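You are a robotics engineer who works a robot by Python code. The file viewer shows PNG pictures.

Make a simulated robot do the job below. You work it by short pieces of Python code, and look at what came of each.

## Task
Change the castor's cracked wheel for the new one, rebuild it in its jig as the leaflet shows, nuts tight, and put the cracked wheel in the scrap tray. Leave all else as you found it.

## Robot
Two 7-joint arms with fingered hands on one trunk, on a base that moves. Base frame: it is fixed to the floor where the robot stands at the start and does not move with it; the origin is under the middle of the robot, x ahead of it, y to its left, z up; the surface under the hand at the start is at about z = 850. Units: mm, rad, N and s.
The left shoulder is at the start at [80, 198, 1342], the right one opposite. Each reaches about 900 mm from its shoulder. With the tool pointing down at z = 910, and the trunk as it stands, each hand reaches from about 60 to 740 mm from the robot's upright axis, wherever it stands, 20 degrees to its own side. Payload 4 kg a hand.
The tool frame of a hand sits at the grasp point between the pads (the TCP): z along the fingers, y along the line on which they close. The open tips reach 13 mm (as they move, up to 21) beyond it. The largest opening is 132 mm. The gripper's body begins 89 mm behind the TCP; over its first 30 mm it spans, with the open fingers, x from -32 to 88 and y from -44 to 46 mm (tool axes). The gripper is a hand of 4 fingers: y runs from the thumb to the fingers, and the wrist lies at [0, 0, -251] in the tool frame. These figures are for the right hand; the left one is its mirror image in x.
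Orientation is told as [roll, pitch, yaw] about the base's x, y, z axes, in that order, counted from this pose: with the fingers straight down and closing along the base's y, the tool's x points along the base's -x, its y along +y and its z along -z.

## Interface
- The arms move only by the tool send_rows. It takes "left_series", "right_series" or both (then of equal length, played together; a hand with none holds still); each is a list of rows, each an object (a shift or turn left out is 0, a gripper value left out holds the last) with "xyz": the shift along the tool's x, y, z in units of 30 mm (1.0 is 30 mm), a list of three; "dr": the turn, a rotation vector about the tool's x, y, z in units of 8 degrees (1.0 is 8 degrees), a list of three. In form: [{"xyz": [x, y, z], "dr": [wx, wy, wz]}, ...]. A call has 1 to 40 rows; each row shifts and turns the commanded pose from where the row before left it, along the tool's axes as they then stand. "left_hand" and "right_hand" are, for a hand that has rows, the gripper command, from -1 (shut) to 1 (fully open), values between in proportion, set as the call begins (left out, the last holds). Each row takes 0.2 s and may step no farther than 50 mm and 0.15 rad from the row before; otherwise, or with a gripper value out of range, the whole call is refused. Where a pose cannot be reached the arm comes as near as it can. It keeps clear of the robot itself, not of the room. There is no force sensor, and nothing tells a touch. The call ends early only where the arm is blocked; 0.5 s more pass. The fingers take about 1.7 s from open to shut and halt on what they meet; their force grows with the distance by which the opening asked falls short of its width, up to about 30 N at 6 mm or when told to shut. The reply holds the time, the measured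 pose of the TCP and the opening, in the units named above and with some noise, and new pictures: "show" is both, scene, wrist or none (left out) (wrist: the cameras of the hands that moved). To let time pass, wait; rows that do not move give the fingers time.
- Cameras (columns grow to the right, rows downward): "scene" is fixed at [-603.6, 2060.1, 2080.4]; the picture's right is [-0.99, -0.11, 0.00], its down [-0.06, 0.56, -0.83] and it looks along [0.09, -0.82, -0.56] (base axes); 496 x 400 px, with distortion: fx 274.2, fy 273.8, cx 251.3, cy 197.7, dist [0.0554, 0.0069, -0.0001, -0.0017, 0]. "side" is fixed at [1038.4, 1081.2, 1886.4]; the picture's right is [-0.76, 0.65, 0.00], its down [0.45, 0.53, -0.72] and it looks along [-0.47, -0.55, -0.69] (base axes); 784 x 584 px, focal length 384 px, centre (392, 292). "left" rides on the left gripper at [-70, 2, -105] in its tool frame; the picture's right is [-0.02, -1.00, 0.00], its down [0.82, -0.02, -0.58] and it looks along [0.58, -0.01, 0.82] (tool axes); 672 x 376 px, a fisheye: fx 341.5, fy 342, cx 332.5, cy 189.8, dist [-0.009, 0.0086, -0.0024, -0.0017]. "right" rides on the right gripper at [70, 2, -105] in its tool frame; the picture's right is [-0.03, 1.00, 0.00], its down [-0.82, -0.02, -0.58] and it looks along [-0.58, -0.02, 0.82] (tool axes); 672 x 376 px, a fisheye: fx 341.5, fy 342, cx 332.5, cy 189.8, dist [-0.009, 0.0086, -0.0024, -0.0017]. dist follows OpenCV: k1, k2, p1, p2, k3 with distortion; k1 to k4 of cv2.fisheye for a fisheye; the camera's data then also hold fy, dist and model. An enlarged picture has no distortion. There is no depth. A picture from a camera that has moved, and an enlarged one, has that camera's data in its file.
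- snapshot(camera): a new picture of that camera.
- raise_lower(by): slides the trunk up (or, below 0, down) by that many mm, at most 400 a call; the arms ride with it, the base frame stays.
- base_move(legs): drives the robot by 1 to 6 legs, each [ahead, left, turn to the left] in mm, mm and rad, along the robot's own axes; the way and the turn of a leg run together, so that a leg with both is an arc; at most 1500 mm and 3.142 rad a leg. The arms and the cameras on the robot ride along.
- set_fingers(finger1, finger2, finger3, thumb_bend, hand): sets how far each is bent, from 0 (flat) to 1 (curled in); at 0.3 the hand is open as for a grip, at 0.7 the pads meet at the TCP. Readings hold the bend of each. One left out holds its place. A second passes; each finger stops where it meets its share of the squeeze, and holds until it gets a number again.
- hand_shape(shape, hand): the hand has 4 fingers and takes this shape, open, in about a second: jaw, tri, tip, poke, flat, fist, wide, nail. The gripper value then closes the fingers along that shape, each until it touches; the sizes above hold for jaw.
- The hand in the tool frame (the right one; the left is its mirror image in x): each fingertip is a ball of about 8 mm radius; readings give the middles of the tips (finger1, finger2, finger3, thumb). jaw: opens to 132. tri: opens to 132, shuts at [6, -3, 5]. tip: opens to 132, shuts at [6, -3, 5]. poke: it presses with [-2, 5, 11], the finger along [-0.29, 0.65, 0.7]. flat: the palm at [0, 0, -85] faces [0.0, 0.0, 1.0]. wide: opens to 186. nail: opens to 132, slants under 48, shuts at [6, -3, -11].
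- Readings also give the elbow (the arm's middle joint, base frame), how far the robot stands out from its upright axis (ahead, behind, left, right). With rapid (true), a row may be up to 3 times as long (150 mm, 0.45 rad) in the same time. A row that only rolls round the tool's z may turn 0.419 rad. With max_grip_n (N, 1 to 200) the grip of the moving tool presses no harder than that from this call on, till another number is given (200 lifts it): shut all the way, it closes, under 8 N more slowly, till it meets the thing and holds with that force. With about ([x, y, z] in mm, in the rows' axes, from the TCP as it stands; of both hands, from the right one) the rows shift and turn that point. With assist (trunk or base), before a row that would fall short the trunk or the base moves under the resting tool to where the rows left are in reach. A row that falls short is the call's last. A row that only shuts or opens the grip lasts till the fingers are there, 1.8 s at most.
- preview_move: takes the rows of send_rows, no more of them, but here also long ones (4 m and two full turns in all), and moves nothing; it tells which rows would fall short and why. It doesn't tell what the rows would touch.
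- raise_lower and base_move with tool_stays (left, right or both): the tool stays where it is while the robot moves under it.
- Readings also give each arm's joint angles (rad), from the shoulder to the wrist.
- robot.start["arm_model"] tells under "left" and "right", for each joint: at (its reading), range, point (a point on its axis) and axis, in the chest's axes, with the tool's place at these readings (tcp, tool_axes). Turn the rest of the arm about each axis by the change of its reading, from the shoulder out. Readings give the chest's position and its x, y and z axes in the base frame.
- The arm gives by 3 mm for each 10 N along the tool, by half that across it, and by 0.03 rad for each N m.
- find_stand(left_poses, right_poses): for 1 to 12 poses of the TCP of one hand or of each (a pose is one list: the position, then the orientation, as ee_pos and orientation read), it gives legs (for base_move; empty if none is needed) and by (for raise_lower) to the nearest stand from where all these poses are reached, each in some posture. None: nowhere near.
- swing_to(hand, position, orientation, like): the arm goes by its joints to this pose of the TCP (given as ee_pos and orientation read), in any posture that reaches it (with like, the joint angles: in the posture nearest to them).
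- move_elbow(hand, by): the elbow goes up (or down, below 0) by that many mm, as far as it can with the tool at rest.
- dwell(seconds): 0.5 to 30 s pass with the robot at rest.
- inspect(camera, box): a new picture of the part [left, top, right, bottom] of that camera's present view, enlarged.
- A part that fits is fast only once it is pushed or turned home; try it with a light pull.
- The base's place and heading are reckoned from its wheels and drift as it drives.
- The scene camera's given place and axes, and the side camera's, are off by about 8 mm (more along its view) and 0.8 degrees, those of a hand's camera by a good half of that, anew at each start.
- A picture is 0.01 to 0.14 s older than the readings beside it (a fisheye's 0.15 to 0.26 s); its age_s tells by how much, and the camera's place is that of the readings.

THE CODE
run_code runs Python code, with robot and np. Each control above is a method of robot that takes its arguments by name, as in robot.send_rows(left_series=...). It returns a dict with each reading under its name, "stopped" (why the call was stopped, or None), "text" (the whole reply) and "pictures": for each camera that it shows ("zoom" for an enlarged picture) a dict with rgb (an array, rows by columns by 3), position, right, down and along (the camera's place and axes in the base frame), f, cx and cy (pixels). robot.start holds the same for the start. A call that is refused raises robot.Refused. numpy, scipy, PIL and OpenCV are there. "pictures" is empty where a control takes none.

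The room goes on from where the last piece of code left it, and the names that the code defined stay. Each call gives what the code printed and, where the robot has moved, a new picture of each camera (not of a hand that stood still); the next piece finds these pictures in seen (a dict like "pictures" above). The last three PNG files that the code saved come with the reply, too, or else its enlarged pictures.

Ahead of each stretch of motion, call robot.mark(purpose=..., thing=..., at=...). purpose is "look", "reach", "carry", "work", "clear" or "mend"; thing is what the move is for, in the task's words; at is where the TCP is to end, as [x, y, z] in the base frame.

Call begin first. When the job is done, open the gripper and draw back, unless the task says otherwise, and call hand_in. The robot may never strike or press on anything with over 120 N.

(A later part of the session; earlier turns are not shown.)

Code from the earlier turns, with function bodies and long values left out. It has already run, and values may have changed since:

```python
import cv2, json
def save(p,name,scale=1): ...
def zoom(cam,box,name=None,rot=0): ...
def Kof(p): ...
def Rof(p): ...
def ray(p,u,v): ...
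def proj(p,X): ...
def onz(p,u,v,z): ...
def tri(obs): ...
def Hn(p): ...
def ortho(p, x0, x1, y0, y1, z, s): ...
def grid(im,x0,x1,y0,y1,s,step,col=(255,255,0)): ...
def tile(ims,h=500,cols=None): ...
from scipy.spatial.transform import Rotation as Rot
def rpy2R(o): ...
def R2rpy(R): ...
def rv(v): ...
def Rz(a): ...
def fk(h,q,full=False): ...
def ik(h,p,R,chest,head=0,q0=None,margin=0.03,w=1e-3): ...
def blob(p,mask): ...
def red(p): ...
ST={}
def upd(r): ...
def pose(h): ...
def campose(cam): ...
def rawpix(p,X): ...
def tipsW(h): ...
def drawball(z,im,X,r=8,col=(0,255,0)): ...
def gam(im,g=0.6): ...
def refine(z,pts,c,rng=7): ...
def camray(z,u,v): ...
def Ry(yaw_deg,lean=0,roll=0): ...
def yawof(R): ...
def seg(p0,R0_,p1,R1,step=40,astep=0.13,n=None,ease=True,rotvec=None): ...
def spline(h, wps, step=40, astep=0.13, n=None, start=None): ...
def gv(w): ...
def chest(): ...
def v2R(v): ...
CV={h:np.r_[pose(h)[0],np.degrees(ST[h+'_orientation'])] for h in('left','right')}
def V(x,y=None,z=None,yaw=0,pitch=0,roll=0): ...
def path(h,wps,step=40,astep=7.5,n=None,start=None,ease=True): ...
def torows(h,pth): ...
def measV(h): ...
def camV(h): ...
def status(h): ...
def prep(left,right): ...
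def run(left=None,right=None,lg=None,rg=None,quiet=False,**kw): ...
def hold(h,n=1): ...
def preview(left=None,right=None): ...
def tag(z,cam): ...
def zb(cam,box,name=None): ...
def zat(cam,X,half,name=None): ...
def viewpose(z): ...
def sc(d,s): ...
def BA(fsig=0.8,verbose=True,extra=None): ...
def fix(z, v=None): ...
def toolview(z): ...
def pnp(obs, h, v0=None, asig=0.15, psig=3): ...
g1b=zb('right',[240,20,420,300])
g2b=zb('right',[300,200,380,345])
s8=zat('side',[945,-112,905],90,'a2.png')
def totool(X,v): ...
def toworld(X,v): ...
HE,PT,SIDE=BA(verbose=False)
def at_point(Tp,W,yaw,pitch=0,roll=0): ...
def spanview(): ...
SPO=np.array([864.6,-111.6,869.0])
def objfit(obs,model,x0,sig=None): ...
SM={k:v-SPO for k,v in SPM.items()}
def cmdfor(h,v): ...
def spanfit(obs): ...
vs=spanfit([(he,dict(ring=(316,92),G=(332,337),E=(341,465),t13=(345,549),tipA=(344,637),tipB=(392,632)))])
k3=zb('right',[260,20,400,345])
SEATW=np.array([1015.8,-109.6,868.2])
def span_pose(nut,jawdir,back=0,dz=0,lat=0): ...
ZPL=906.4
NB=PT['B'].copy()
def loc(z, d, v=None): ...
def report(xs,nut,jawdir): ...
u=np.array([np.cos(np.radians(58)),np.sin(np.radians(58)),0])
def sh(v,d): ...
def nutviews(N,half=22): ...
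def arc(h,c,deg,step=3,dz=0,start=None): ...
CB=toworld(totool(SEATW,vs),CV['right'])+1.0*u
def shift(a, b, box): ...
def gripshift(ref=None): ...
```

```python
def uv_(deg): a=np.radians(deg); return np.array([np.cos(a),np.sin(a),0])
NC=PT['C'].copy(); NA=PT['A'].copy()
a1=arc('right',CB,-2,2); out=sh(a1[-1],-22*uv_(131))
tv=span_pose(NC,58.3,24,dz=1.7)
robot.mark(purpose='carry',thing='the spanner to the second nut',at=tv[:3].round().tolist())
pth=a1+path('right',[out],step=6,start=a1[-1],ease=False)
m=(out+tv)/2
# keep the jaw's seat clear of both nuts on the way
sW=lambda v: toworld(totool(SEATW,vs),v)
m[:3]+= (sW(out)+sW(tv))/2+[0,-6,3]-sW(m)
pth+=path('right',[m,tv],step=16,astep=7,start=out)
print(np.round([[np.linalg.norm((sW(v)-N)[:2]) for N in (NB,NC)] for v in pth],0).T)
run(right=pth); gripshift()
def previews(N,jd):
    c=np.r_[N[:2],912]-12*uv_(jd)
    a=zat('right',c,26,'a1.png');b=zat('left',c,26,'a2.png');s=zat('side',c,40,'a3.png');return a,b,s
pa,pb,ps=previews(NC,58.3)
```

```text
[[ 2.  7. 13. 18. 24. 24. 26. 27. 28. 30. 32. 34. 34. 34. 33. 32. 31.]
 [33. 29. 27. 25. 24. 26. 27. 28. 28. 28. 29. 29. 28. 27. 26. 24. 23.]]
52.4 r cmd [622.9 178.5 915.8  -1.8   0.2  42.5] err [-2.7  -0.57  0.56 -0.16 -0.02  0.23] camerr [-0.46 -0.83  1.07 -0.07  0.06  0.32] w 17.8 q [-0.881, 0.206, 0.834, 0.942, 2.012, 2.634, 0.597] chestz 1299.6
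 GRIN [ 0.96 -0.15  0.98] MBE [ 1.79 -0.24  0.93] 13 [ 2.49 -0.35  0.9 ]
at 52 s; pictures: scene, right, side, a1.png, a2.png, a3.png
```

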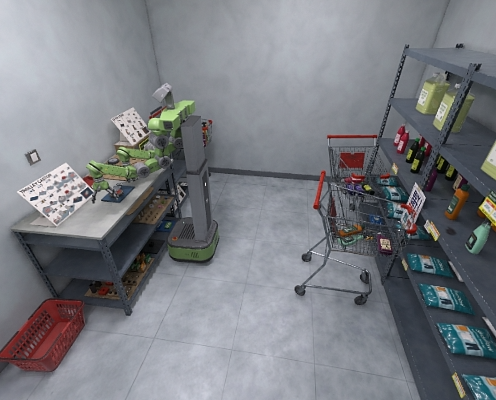

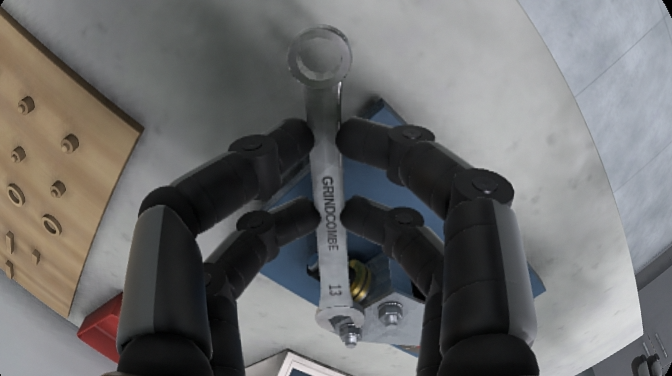

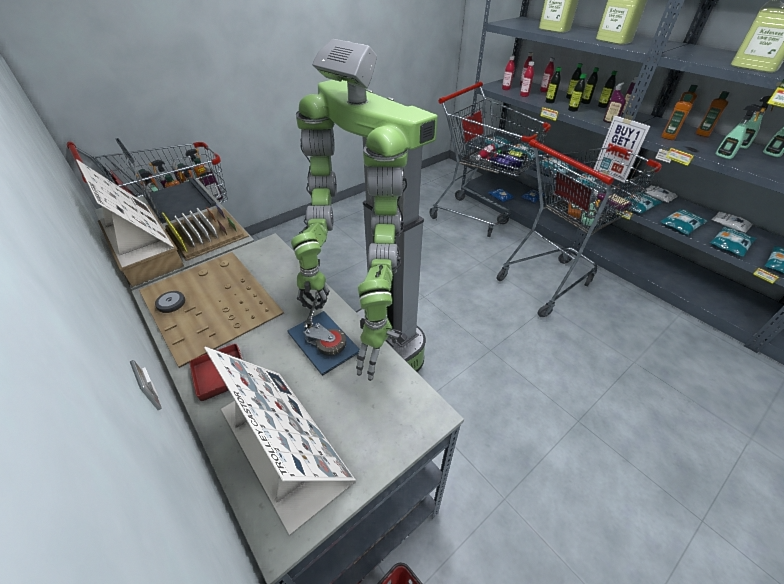

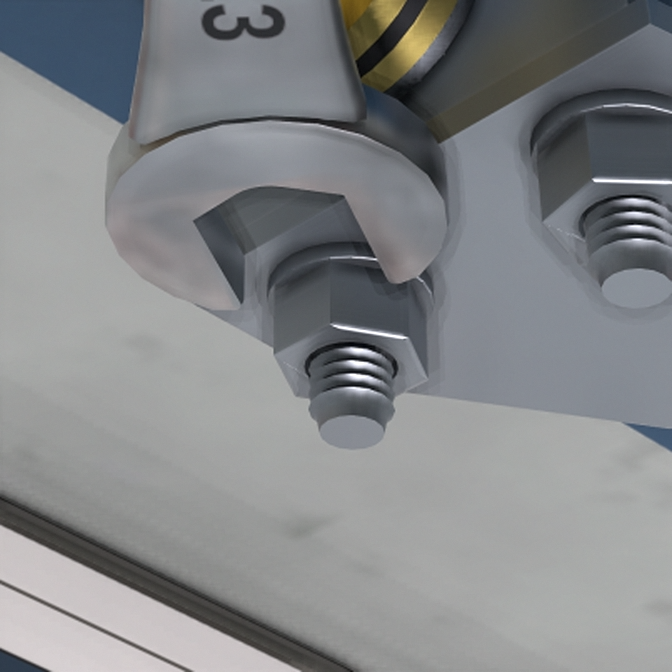

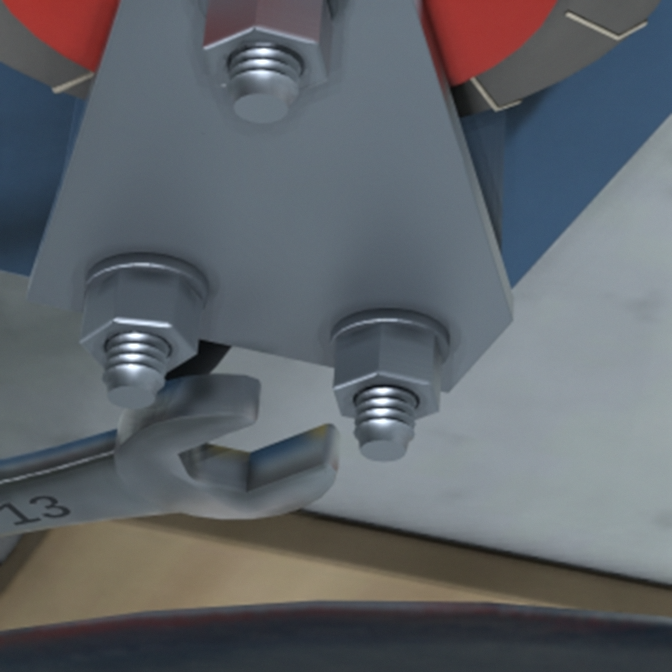

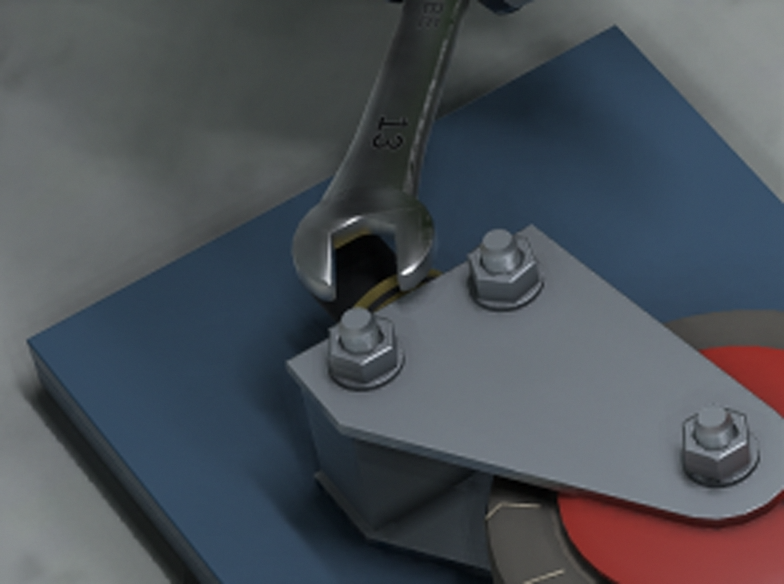

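```python
zr=loc(pa,dict(C=(352,431),B=(637,288)));zl_=loc(pb,dict(A=(261,108),B=(130,392),C=(382,447)));zs_=loc(ps,dict(A=(711,417),B=(499,239),C=(356,317),pl1=(532,225),pl2=(287,361)))
xs=objfit([(zr,dict(cA=(193,220),cB=(343,194),tipA=(238,309),tipB=(395,283))),(zl_,dict(tipB=(257,419),cB=(178,455),t13=(35,511))),(zs_,dict(cA=(331,231),cB=(394,218),t13=(388,133),E=(428,23)))],SM,[585,145,912,0,0,43])
def report(xs,nut,jawdir):
    Rs=Rot.from_euler('xyz',xs[3:],degrees=True).as_matrix();s=xs[:3]+Rs@(SEATW-SPO);a=np.radians(jawdir);d=s-np.r_[nut[:2],ZPL]
    o=(d@uv_(jawdir),d@uv_(jawdir+90),d[2],xs[5]+14.6);print('seat: along %.2f lat %.2f height %.2f jawdir %.2f'%o);return o
o=report(xs,NC,58.3)
def engage(o,jd,hgt=5.3,short=1.0):
    p1=sh(CV['right'],3*uv_(jd)+[0,0,hgt-o[2]]-o[1]*uv_(jd+90));p2=sh(p1,(-o[0]-3-short)*uv_(jd))
    run(right=[p1]+path('right',[p2],step=4.5,start=p1))
    return toworld(totool(SEATW,vs),CV['right'])+short*uv_(jd)
if abs(o[1])<2 and abs(o[2]-5.3)<2.5:
    robot.mark(purpose='work',thing='loosen the second nut with the spanner',at=span_pose(NC,58.3)[:3].round().tolist())
    CC=engage(o,58.3); gripshift(); n1=nutviews(NC)
```

```text
loc right [-0.  -0.7  0.9] [-0.    0.02  0.02] res 0.06
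 loc left [-0.4  0.4 -0. ] [0.12 0.04 0.08] res 0.2
 loc side [ 0.3 -0.7 -0.8] [0.03 0.06 0.11] res 0.24
obj [585.93 141.92 916.03  -0.27   0.79  43.98] res 1.7
seat: along -24.73 lat 0.46 height 6.75 jawdir 58.58
54.3 r cmd [635.8 198.4 914.4  -1.8   0.2  42.5] err [-2.56  0.38  2.11 -0.05 -0.08  0.35] camerr [ 0.51  0.    1.64 -0.09  0.05  0.32] w 17.8 q [-0.887, 0.333, 0.716, 0.904, 2.072, 2.564, 0.66] chestz 1299.6
 GRIN [ 0.79 -0.19  0.97] MBE [ 1.14 -0.46  0.88] 13 [ 1.44 -0.81  0.92]
at 54 s; pictures: scene, right, side, a1.png
```

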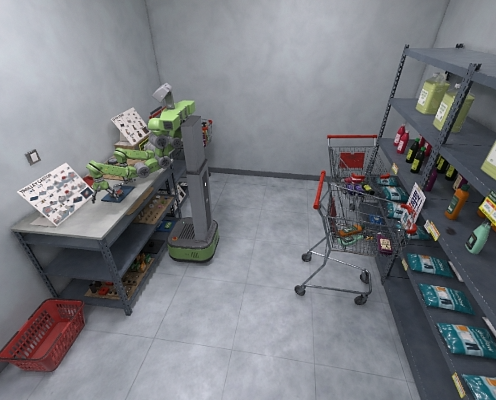

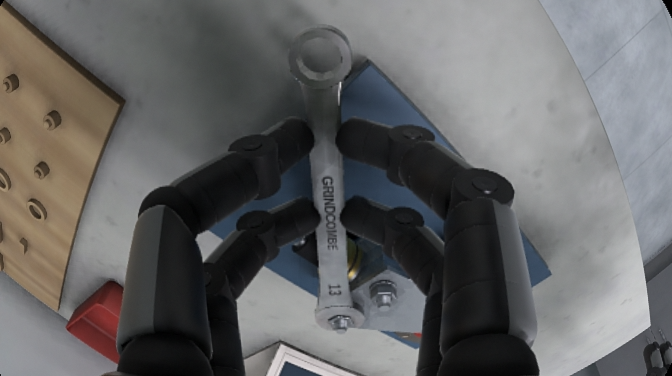

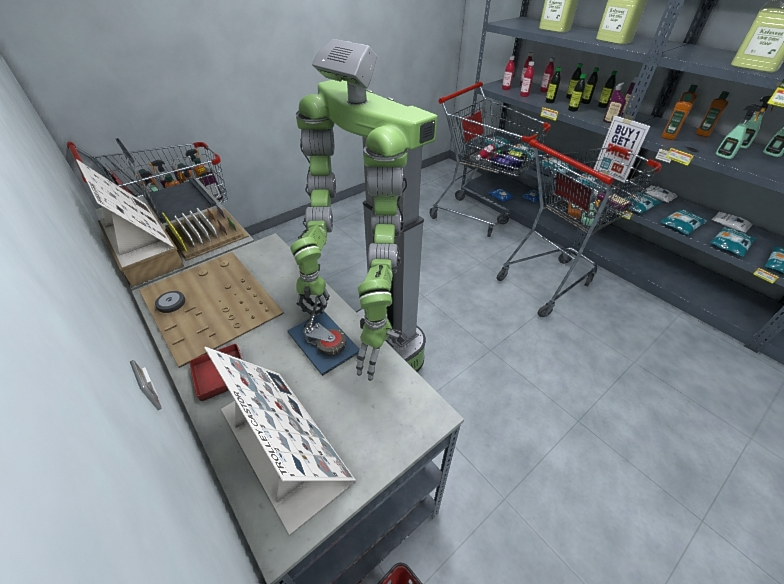

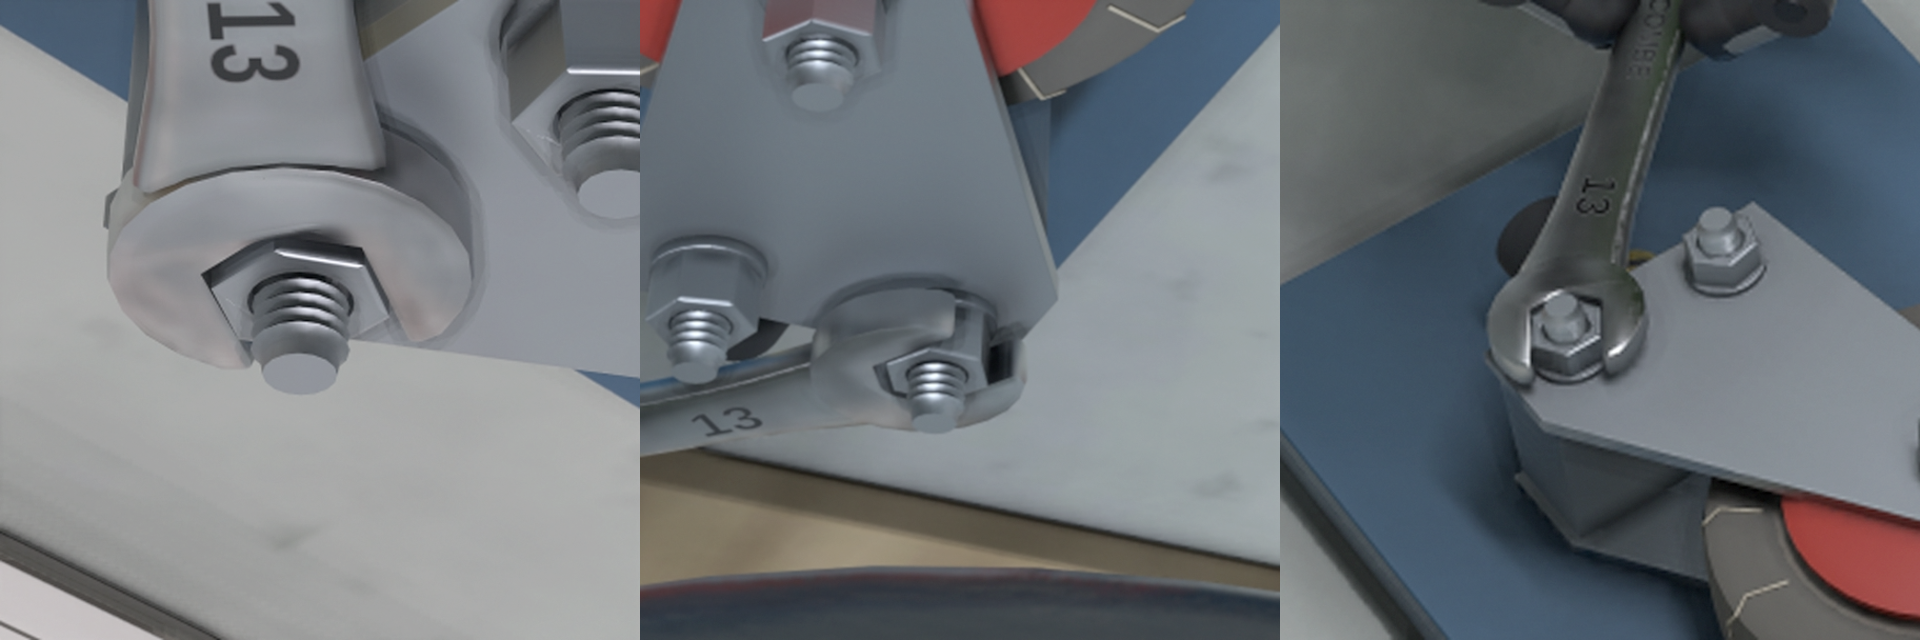

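```python
def gripz(): return zb('right',[305,165,365,255])
def gdiff(a,b): 
    s1=shift(a,b,(270,70,400,200));s2=shift(a,b,(290,440,420,600));return s1,s2
g0=gripz(); ims=[n1[0]]; ENG_C=CV['right'].copy()
for d,st in ((3,3),(3,3),(6,3),(12,4),(51,5)):
    run(right=arc('right',CC,d,st,dz=(1.0 if d>50 else 0)),quiet=True); print(round(CV['right'][5]-ENG_C[5]),gdiff(g0,gripz()),(measV('right')-CV['right']).round(2),(camV('right')-CV['right']).round(2)); ims.append(zat('right',np.r_[NC[:2],913],16))
save(np.vstack([tile(ims[:3],500),tile(ims[3:],500)]),'a2.png'); save(g0,'a3.png')
n4=nutviews(NC)
```

```text
3 (array([-0.56, -0.08,  0.97]), array([-2.  ,  0.25,  0.99])) [-1.3  -1.62  0.81  0.07  0.09 -0.3 ] [ 0.11 -0.1   0.96  0.    0.19 -0.27]
6 (array([-0.67, -1.63,  0.97]), array([-2.04, -0.6 ,  0.97])) [-1.52  0.57  1.01 -0.1   0.15  0.19] [ 0.67 -1.38  1.49 -0.18  0.1   0.12]
12 (array([-0.01,  1.36,  0.98]), array([ 1.05, -1.37,  0.94])) [-2.69 -0.2   1.21  0.3   0.09  0.15] [-1.29 -0.76  1.54  0.2  -0.06  0.06]
24 (array([-1.17,  2.35,  0.59]), array([-4.78,  0.05,  0.7 ])) [-1.47 -0.69  0.51 -0.28  0.04  0.35] [-0.69 -1.88  1.74 -0.26 -0.02  0.24]
75 (array([-3.58,  1.93,  0.92]), array([-0.85,  2.18,  0.92])) [-0.99  0.52  0.01 -0.1   0.15  0.06] [-1.16 -0.55 -0.66 -0.    0.12  0.08]
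at 60 s; pictures: scene, right, side, a2.png, a3.png, a1.png
```

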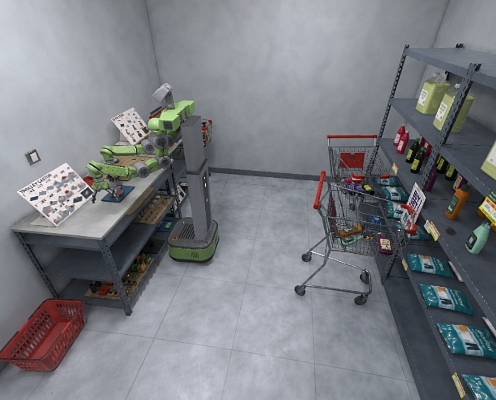

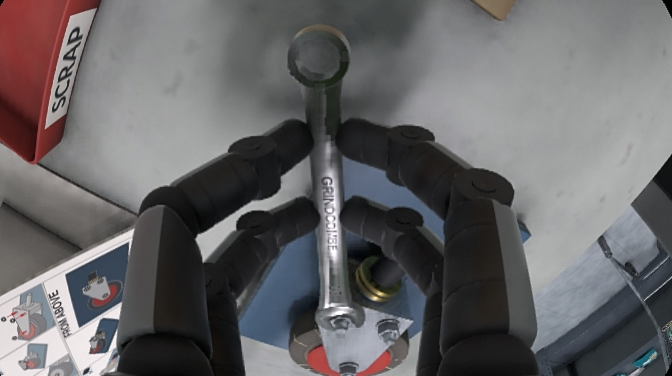

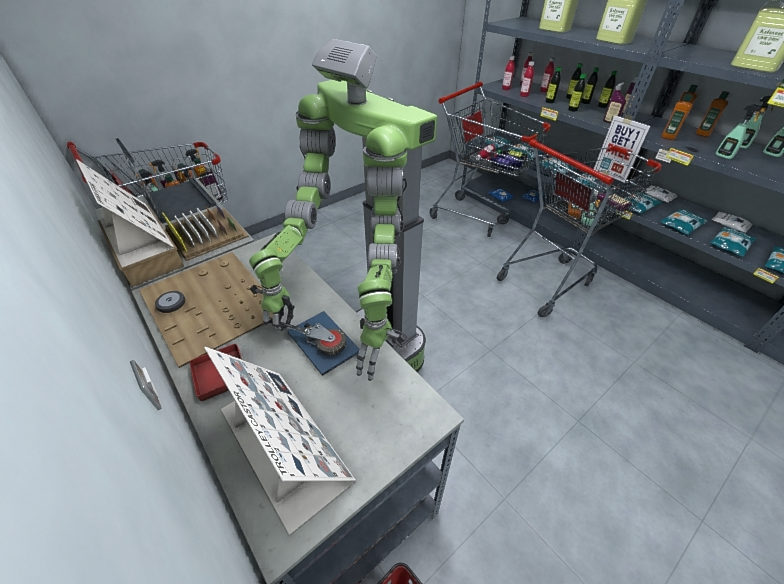

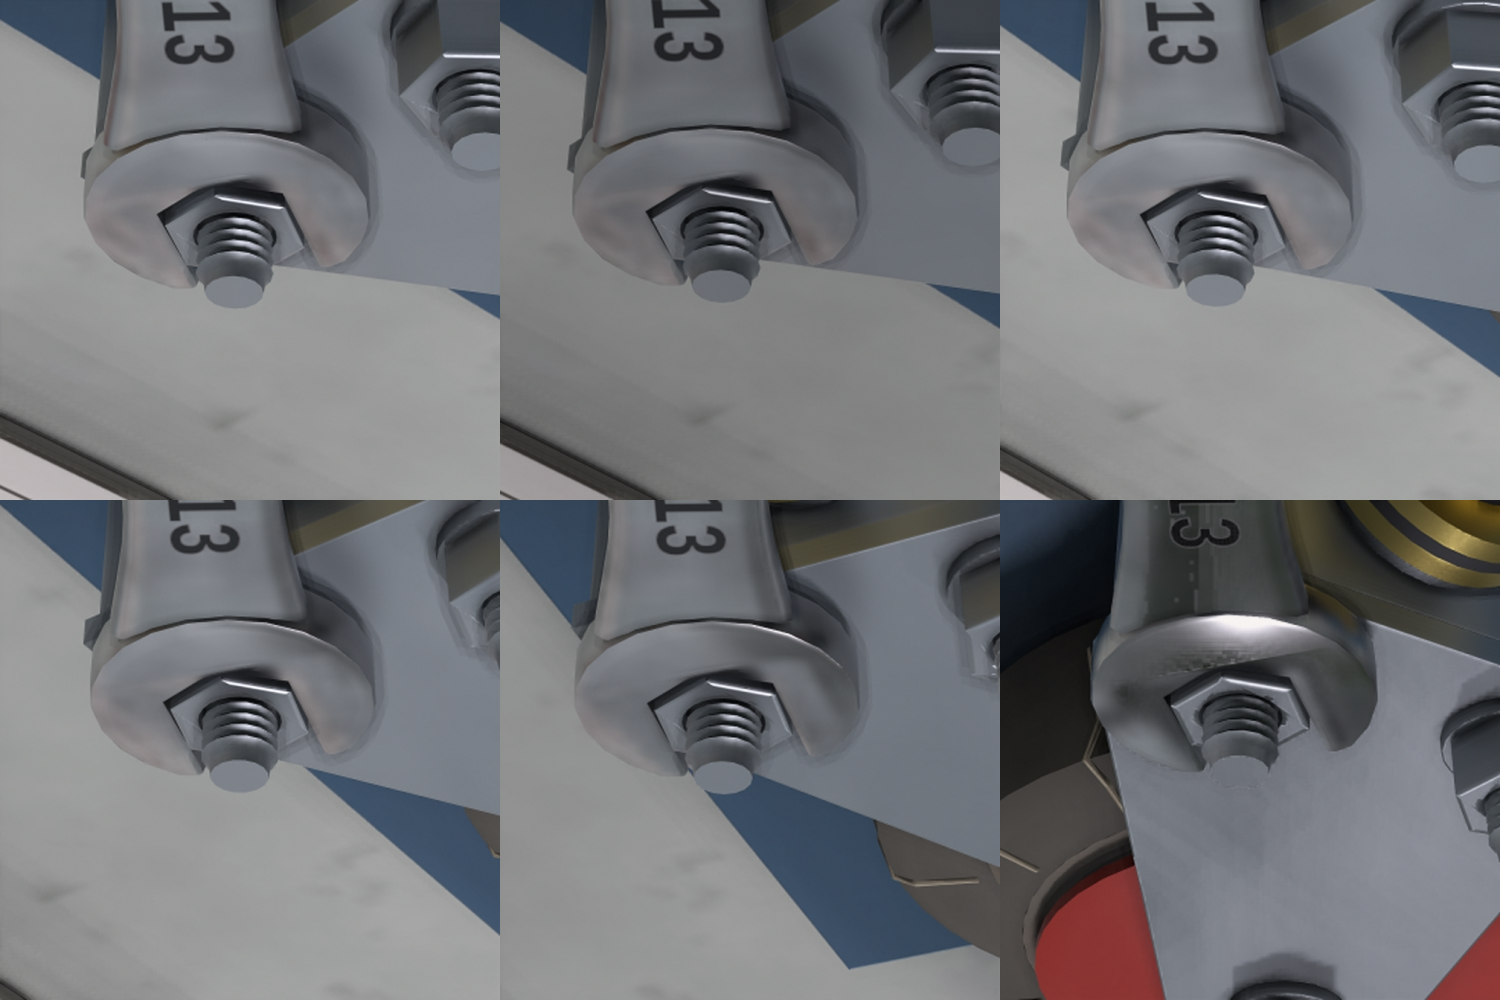

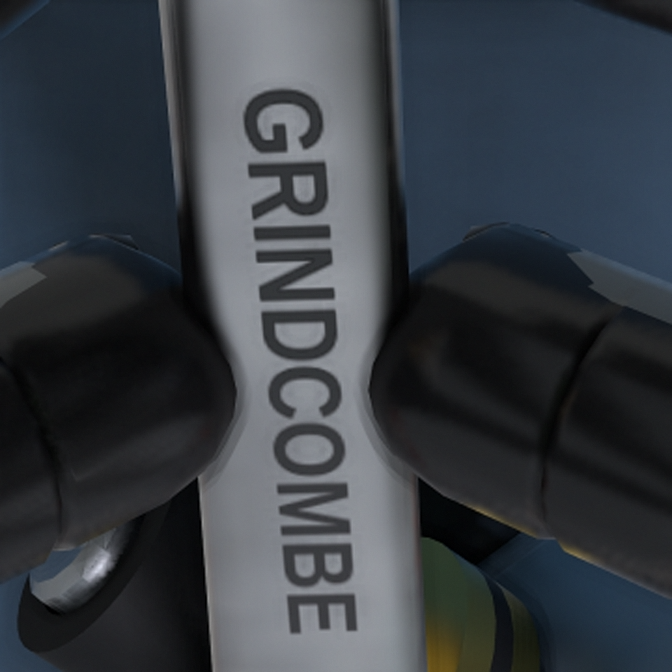

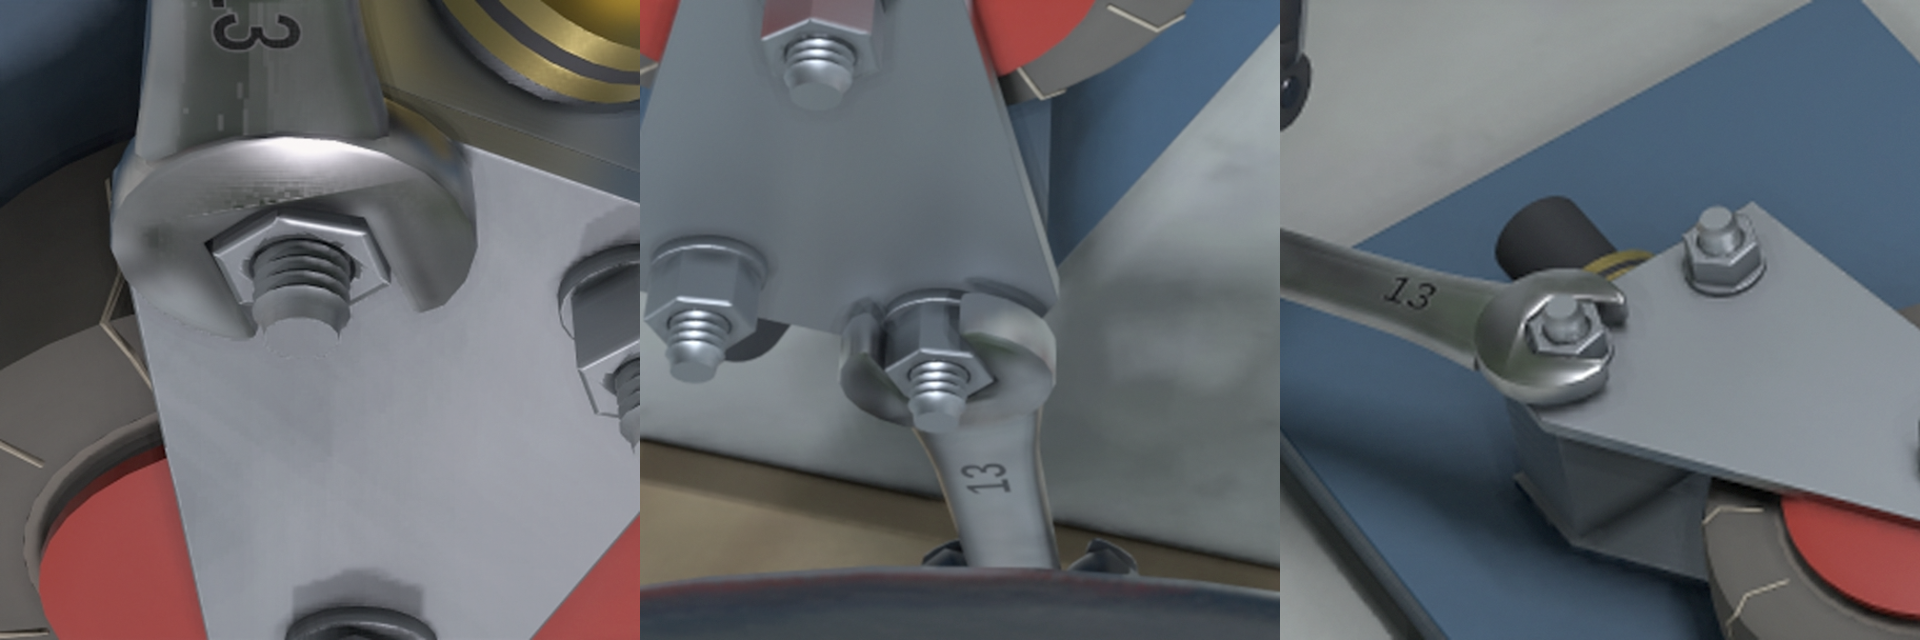

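```python
def span_pose(nut,jawdir,back=0,dz=0,lat=0,pitch=0):
    th=jawdir-14.6
    c=np.r_[nut[:2],ZPL+5.6+dz]-back*uv_(jawdir)+lat*uv_(jawdir+90)
    return cmdfor('right',at_point(totool(SEATW,vs),c,th+vs[5],vs[4]+pitch,vs[3]))
def seatpose(c,jd,pitch=0): return span_pose(c,jd,0,dz=c[2]-ZPL-5.6,pitch=pitch)
a1=arc('right',CC,-2,2); out=sh(a1[-1],-20*uv_(131))
tv=span_pose(NA,58.3,24,dz=0.6,pitch=4.5)
robot.mark(purpose='carry',thing='the spanner to the axle nut',at=tv[:3].round().tolist())
pth=a1+path('right',[out],step=7,start=a1[-1],ease=False)
pth+=path('right',[seatpose([705,248,926],112,1),seatpose([655,262,930],78,3),seatpose([646,305,918],60,4.5),tv],step=22,astep=7,start=out)
print(np.round([np.r_[[np.linalg.norm((sW(v)-N)[:2]) for N in (NB,NC,NA)],sW(v)[2]] for v in pth],0).T)
run(right=pth); gripshift()
pa,pb,ps=previews(NA,58.3)
```

```text
[[ 36.  41.  46.  52.  50.  47.  42.  36.  27.  19.  14.  15.  19.  22.  28.  37.  47.  52.]
 [  2.   8.  15.  22.  21.  21.  21.  20.  23.  29.  37.  45.  51.  56.  61.  66.  71.  72.]
 [ 82.  89.  95. 102. 102. 102. 101.  97.  92.  87.  83.  80.  78.  71.  61.  48.  33.  23.]
 [912. 912. 912. 912. 915. 920. 924. 926. 927. 928. 929. 929. 929. 927. 923. 919. 915. 911.]]
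64.0 r cmd [583.1 249.2 922.6  -1.8   4.7  42.5] err [-2.99 -1.99  1.56 -0.16 -0.05 -0.11] camerr [ 0.19 -2.72  2.56 -0.19 -0.03 -0.1 ] w 17.7 q [-1.016, 0.499, 0.571, 0.853, 1.995, 2.683, 0.703] chestz 1301.8
 GRIN [-0.35  0.58  0.9 ] MBE [-0.11  0.06  0.98] 13 [ 0.15 -0.47  0.91]
at 64 s; pictures: scene, right, side, a1.png, a2.png, a3.png
```

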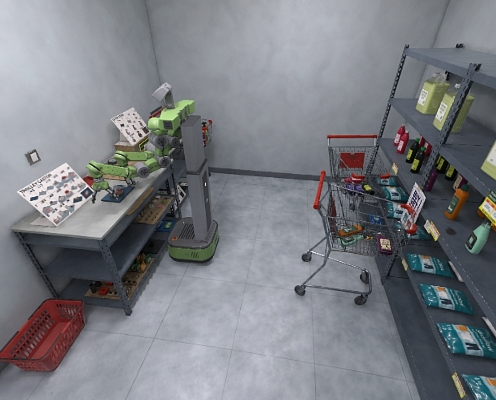

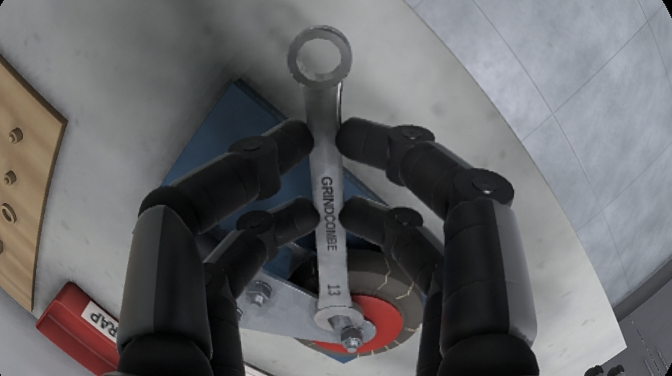

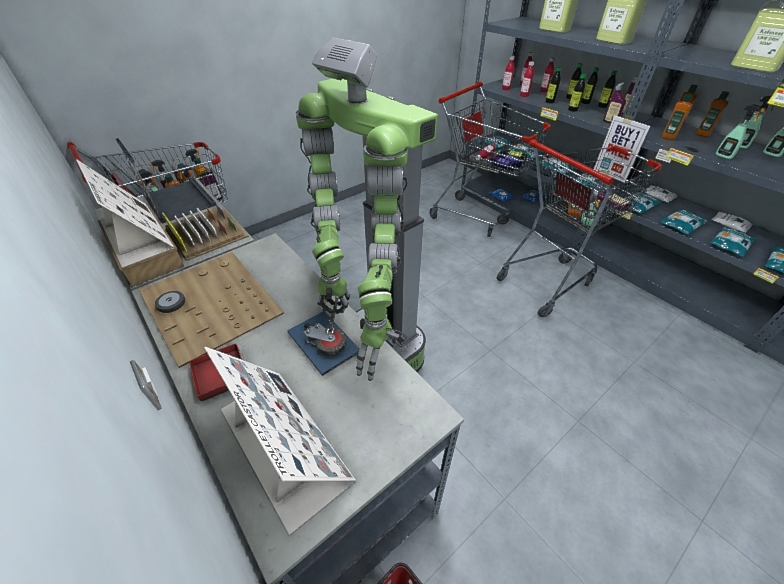

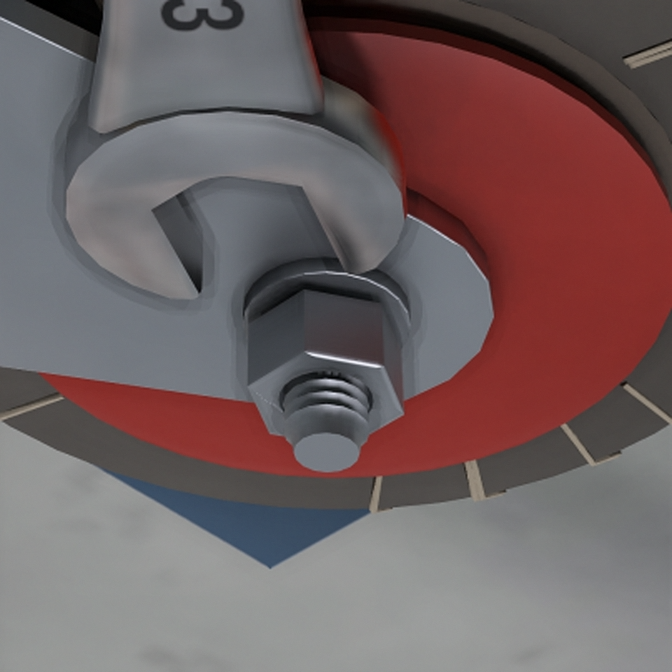

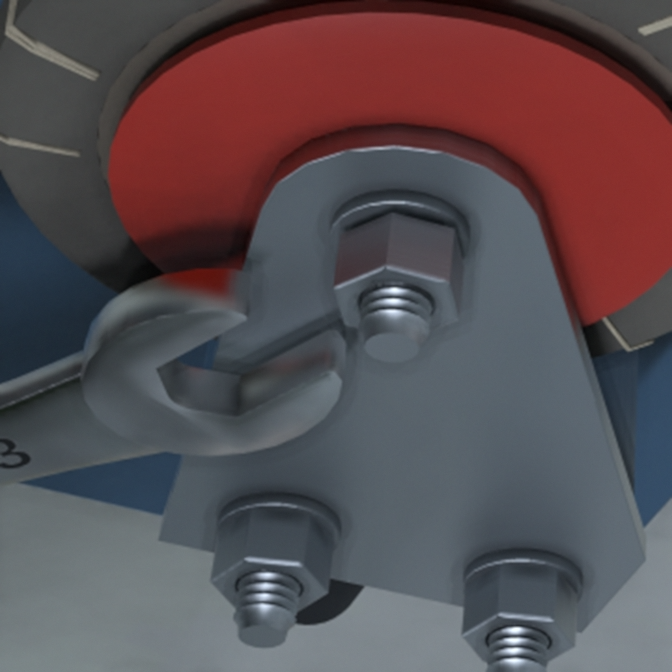

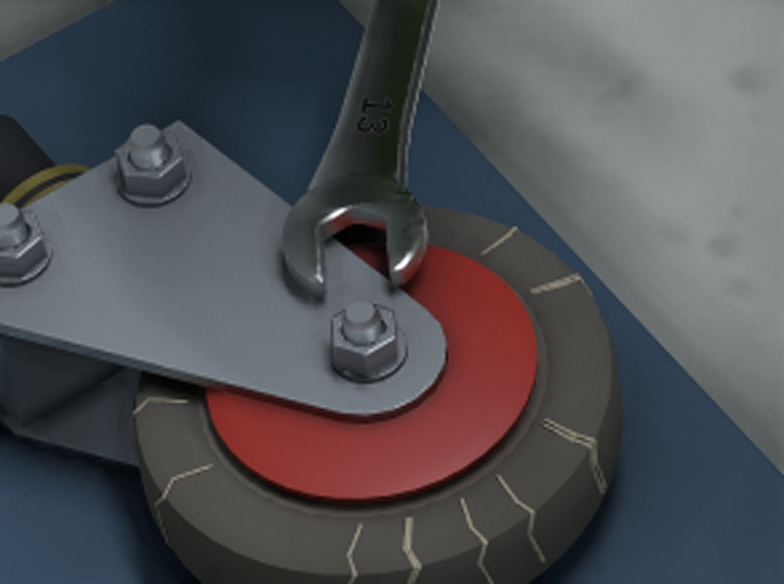

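```python
zr=loc(pa,dict(A=(326,452),j3=(270,568)));zl_=loc(pb,dict(A=(391,346),B=(262,634),pl1=(159,540)));zs_=loc(ps,dict(A=(359,313),B=(145,134),pl1=(179,121)))
xs=objfit([(zr,dict(cA=(152,210),cB=(302,186),tipA=(198,298),tipB=(356,272))),(zl_,dict(tipB=(244,317),cB=(157,368))),(zs_,dict(cA=(320,223),cB=(388,214),t13=(375,115)))],SM,[545,215,925,0,4,43])
o=report(xs,NA,58.3)
for uv in ((306,353),(383,366),(248,385),(404,408)):
    for hh in (8.2,9.4):
        X=onz(zr,*uv,ZPL+hh);d=X-NA;print(hh,np.hypot(*d[:2]).round(2),np.degrees(np.arctan2(d[1],d[0])).round(1),end=' | ')
    print()
if abs(o[1])<3 and abs(o[2]-5.3)<2.5:
    robot.mark(purpose='work',thing='loosen the axle nut with the spanner',at=span_pose(NA,58.3)[:3].round().tolist())
    CA=engage(o,58.3,hgt=6.0); gripshift(); n1=nutviews(NA)
```

```text
loc right [ 1.3 -0.6 -1. ] [-0.22 -0.14 -0.55] res 0.51
 loc left [-0.   0.8  0.7] [-0.06 -0.01  0.13] res 0.19
 loc side [ 0.5 -1.  -0.8] [-0.01  0.02  0.09] res 0.31
obj [546.74 210.05 921.78   0.33   3.36  44.59] res 2.2
seat: along -25.96 lat 0.07 height 5.73 jawdir 59.19
8.2 6.32 -125.8 | 9.4 8.07 -128.1 | 
8.2 7.28 170.6 | 9.4 8.43 -179.4 | 
8.2 6.67 -58.4 | 9.4 7.23 -72.8 | 
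8.2 8.04 119.9 | 9.4 7.73 133.2 | 
65.8 r cmd [596.3 270.4 922.9  -1.8   4.7  42.5] err [-1.36  0.21  0.29 -0.16 -0.05 -0.05] camerr [-1.45 -1.2  -0.26 -0.19 -0.08 -0.05] w 17.6 q [-1.018, 0.663, 0.394, 0.812, 2.101, 2.555, 0.812] chestz 1301.8
 GRIN [-0.16 -0.69  0.94] MBE [-0.79 -0.56  0.88] 13 [-1.12 -0.21  0.96]
at 66 s; pictures: scene, right, side, a1.png
```

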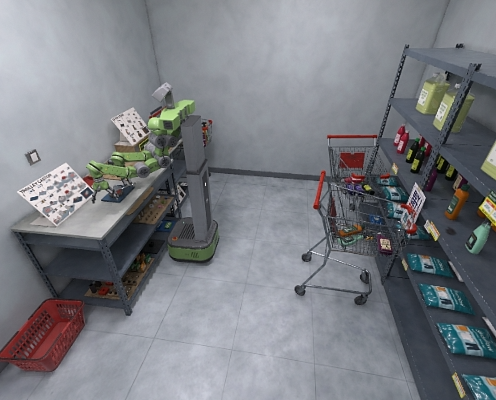

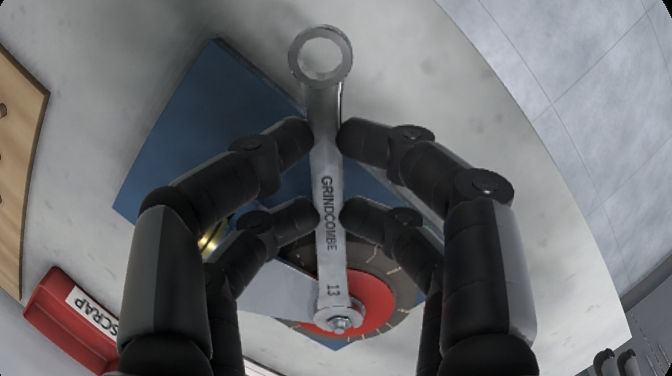

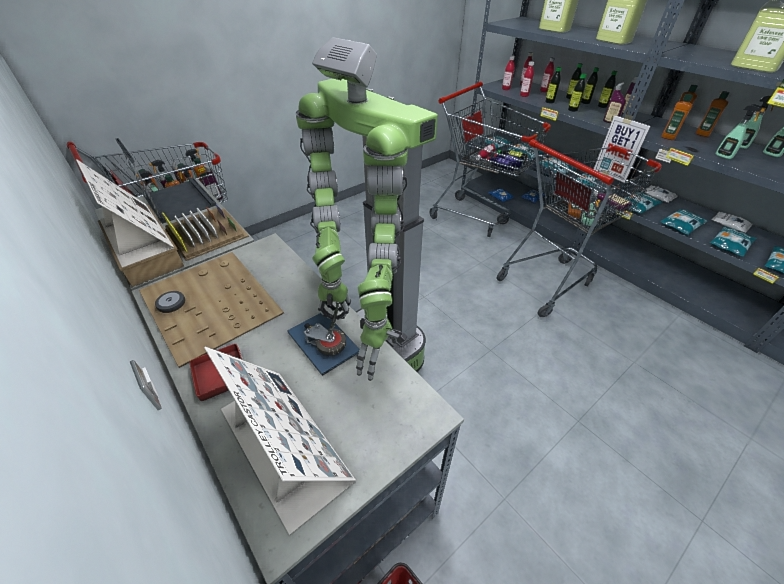

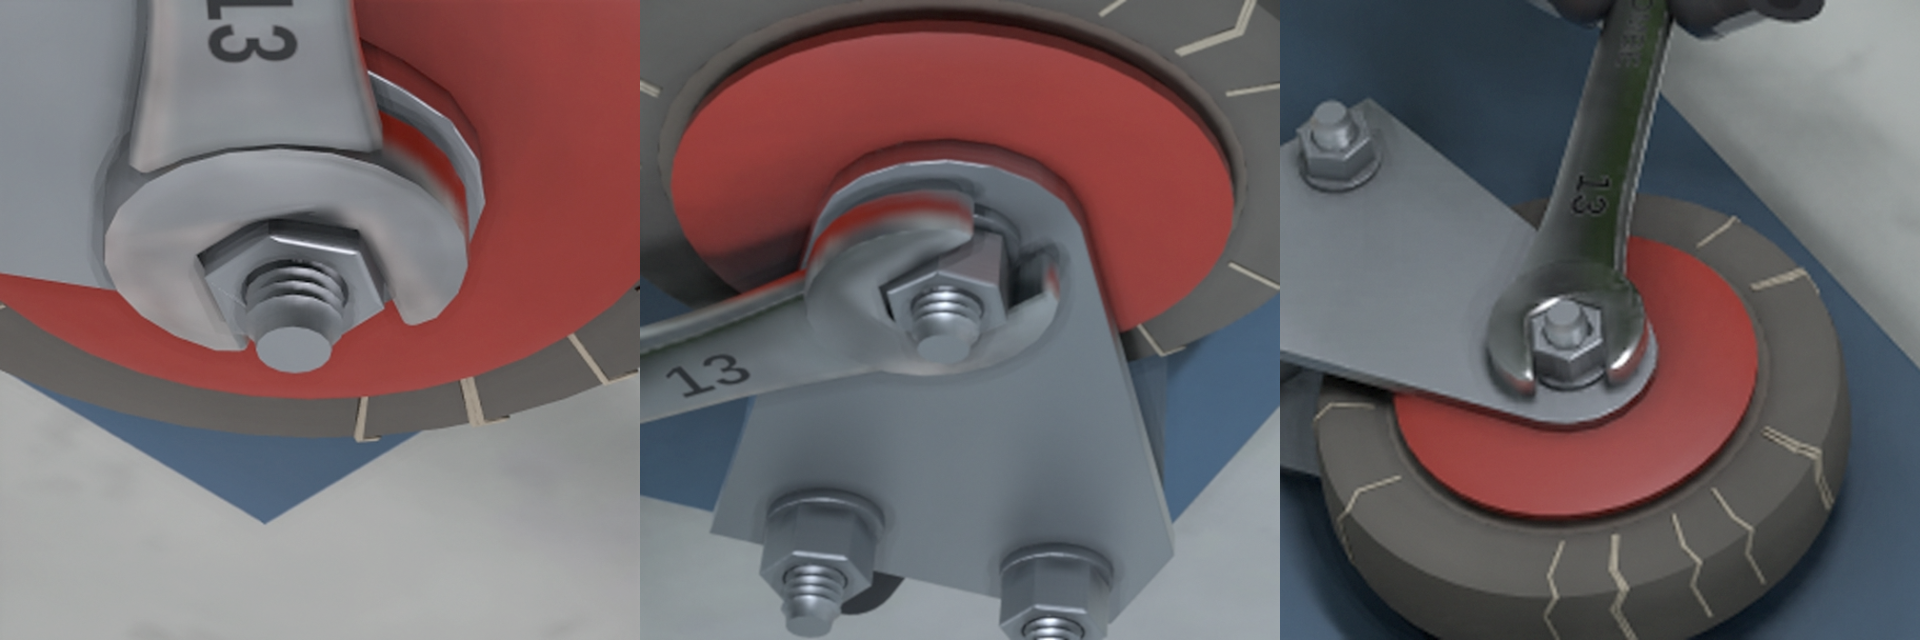

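```python
run(right=arc('right',CA,28,4)); gripshift(); n2=nutviews(NA)
ims=[]
b=(845,1065,-165,-75)
for z in (g1b,g2b,s8): ims.append(grid(ortho(fix(z),*b,866,4),*b,4,10))
save(np.hstack(ims),'a2.png')
```

```text
72.1 r cmd [638.  244.9 922.9  -1.8   4.7  70.5] err [-3.13  1.24  0.39  0.24 -0.22 -0.09] camerr [-1.4   0.9   0.33 -0.08 -0.08 -0.06] w 14.2 q [-0.946, 0.637, 0.466, 0.771, 2.087, 2.524, 0.265] chestz 1296.1
 GRIN [  0.38 -25.     0.72] MBE [ 5.04 12.49  0.19] 13 [-10.   -13.85   0.82]
at 73 s; pictures: scene, right, side, a1.png, a2.png
```

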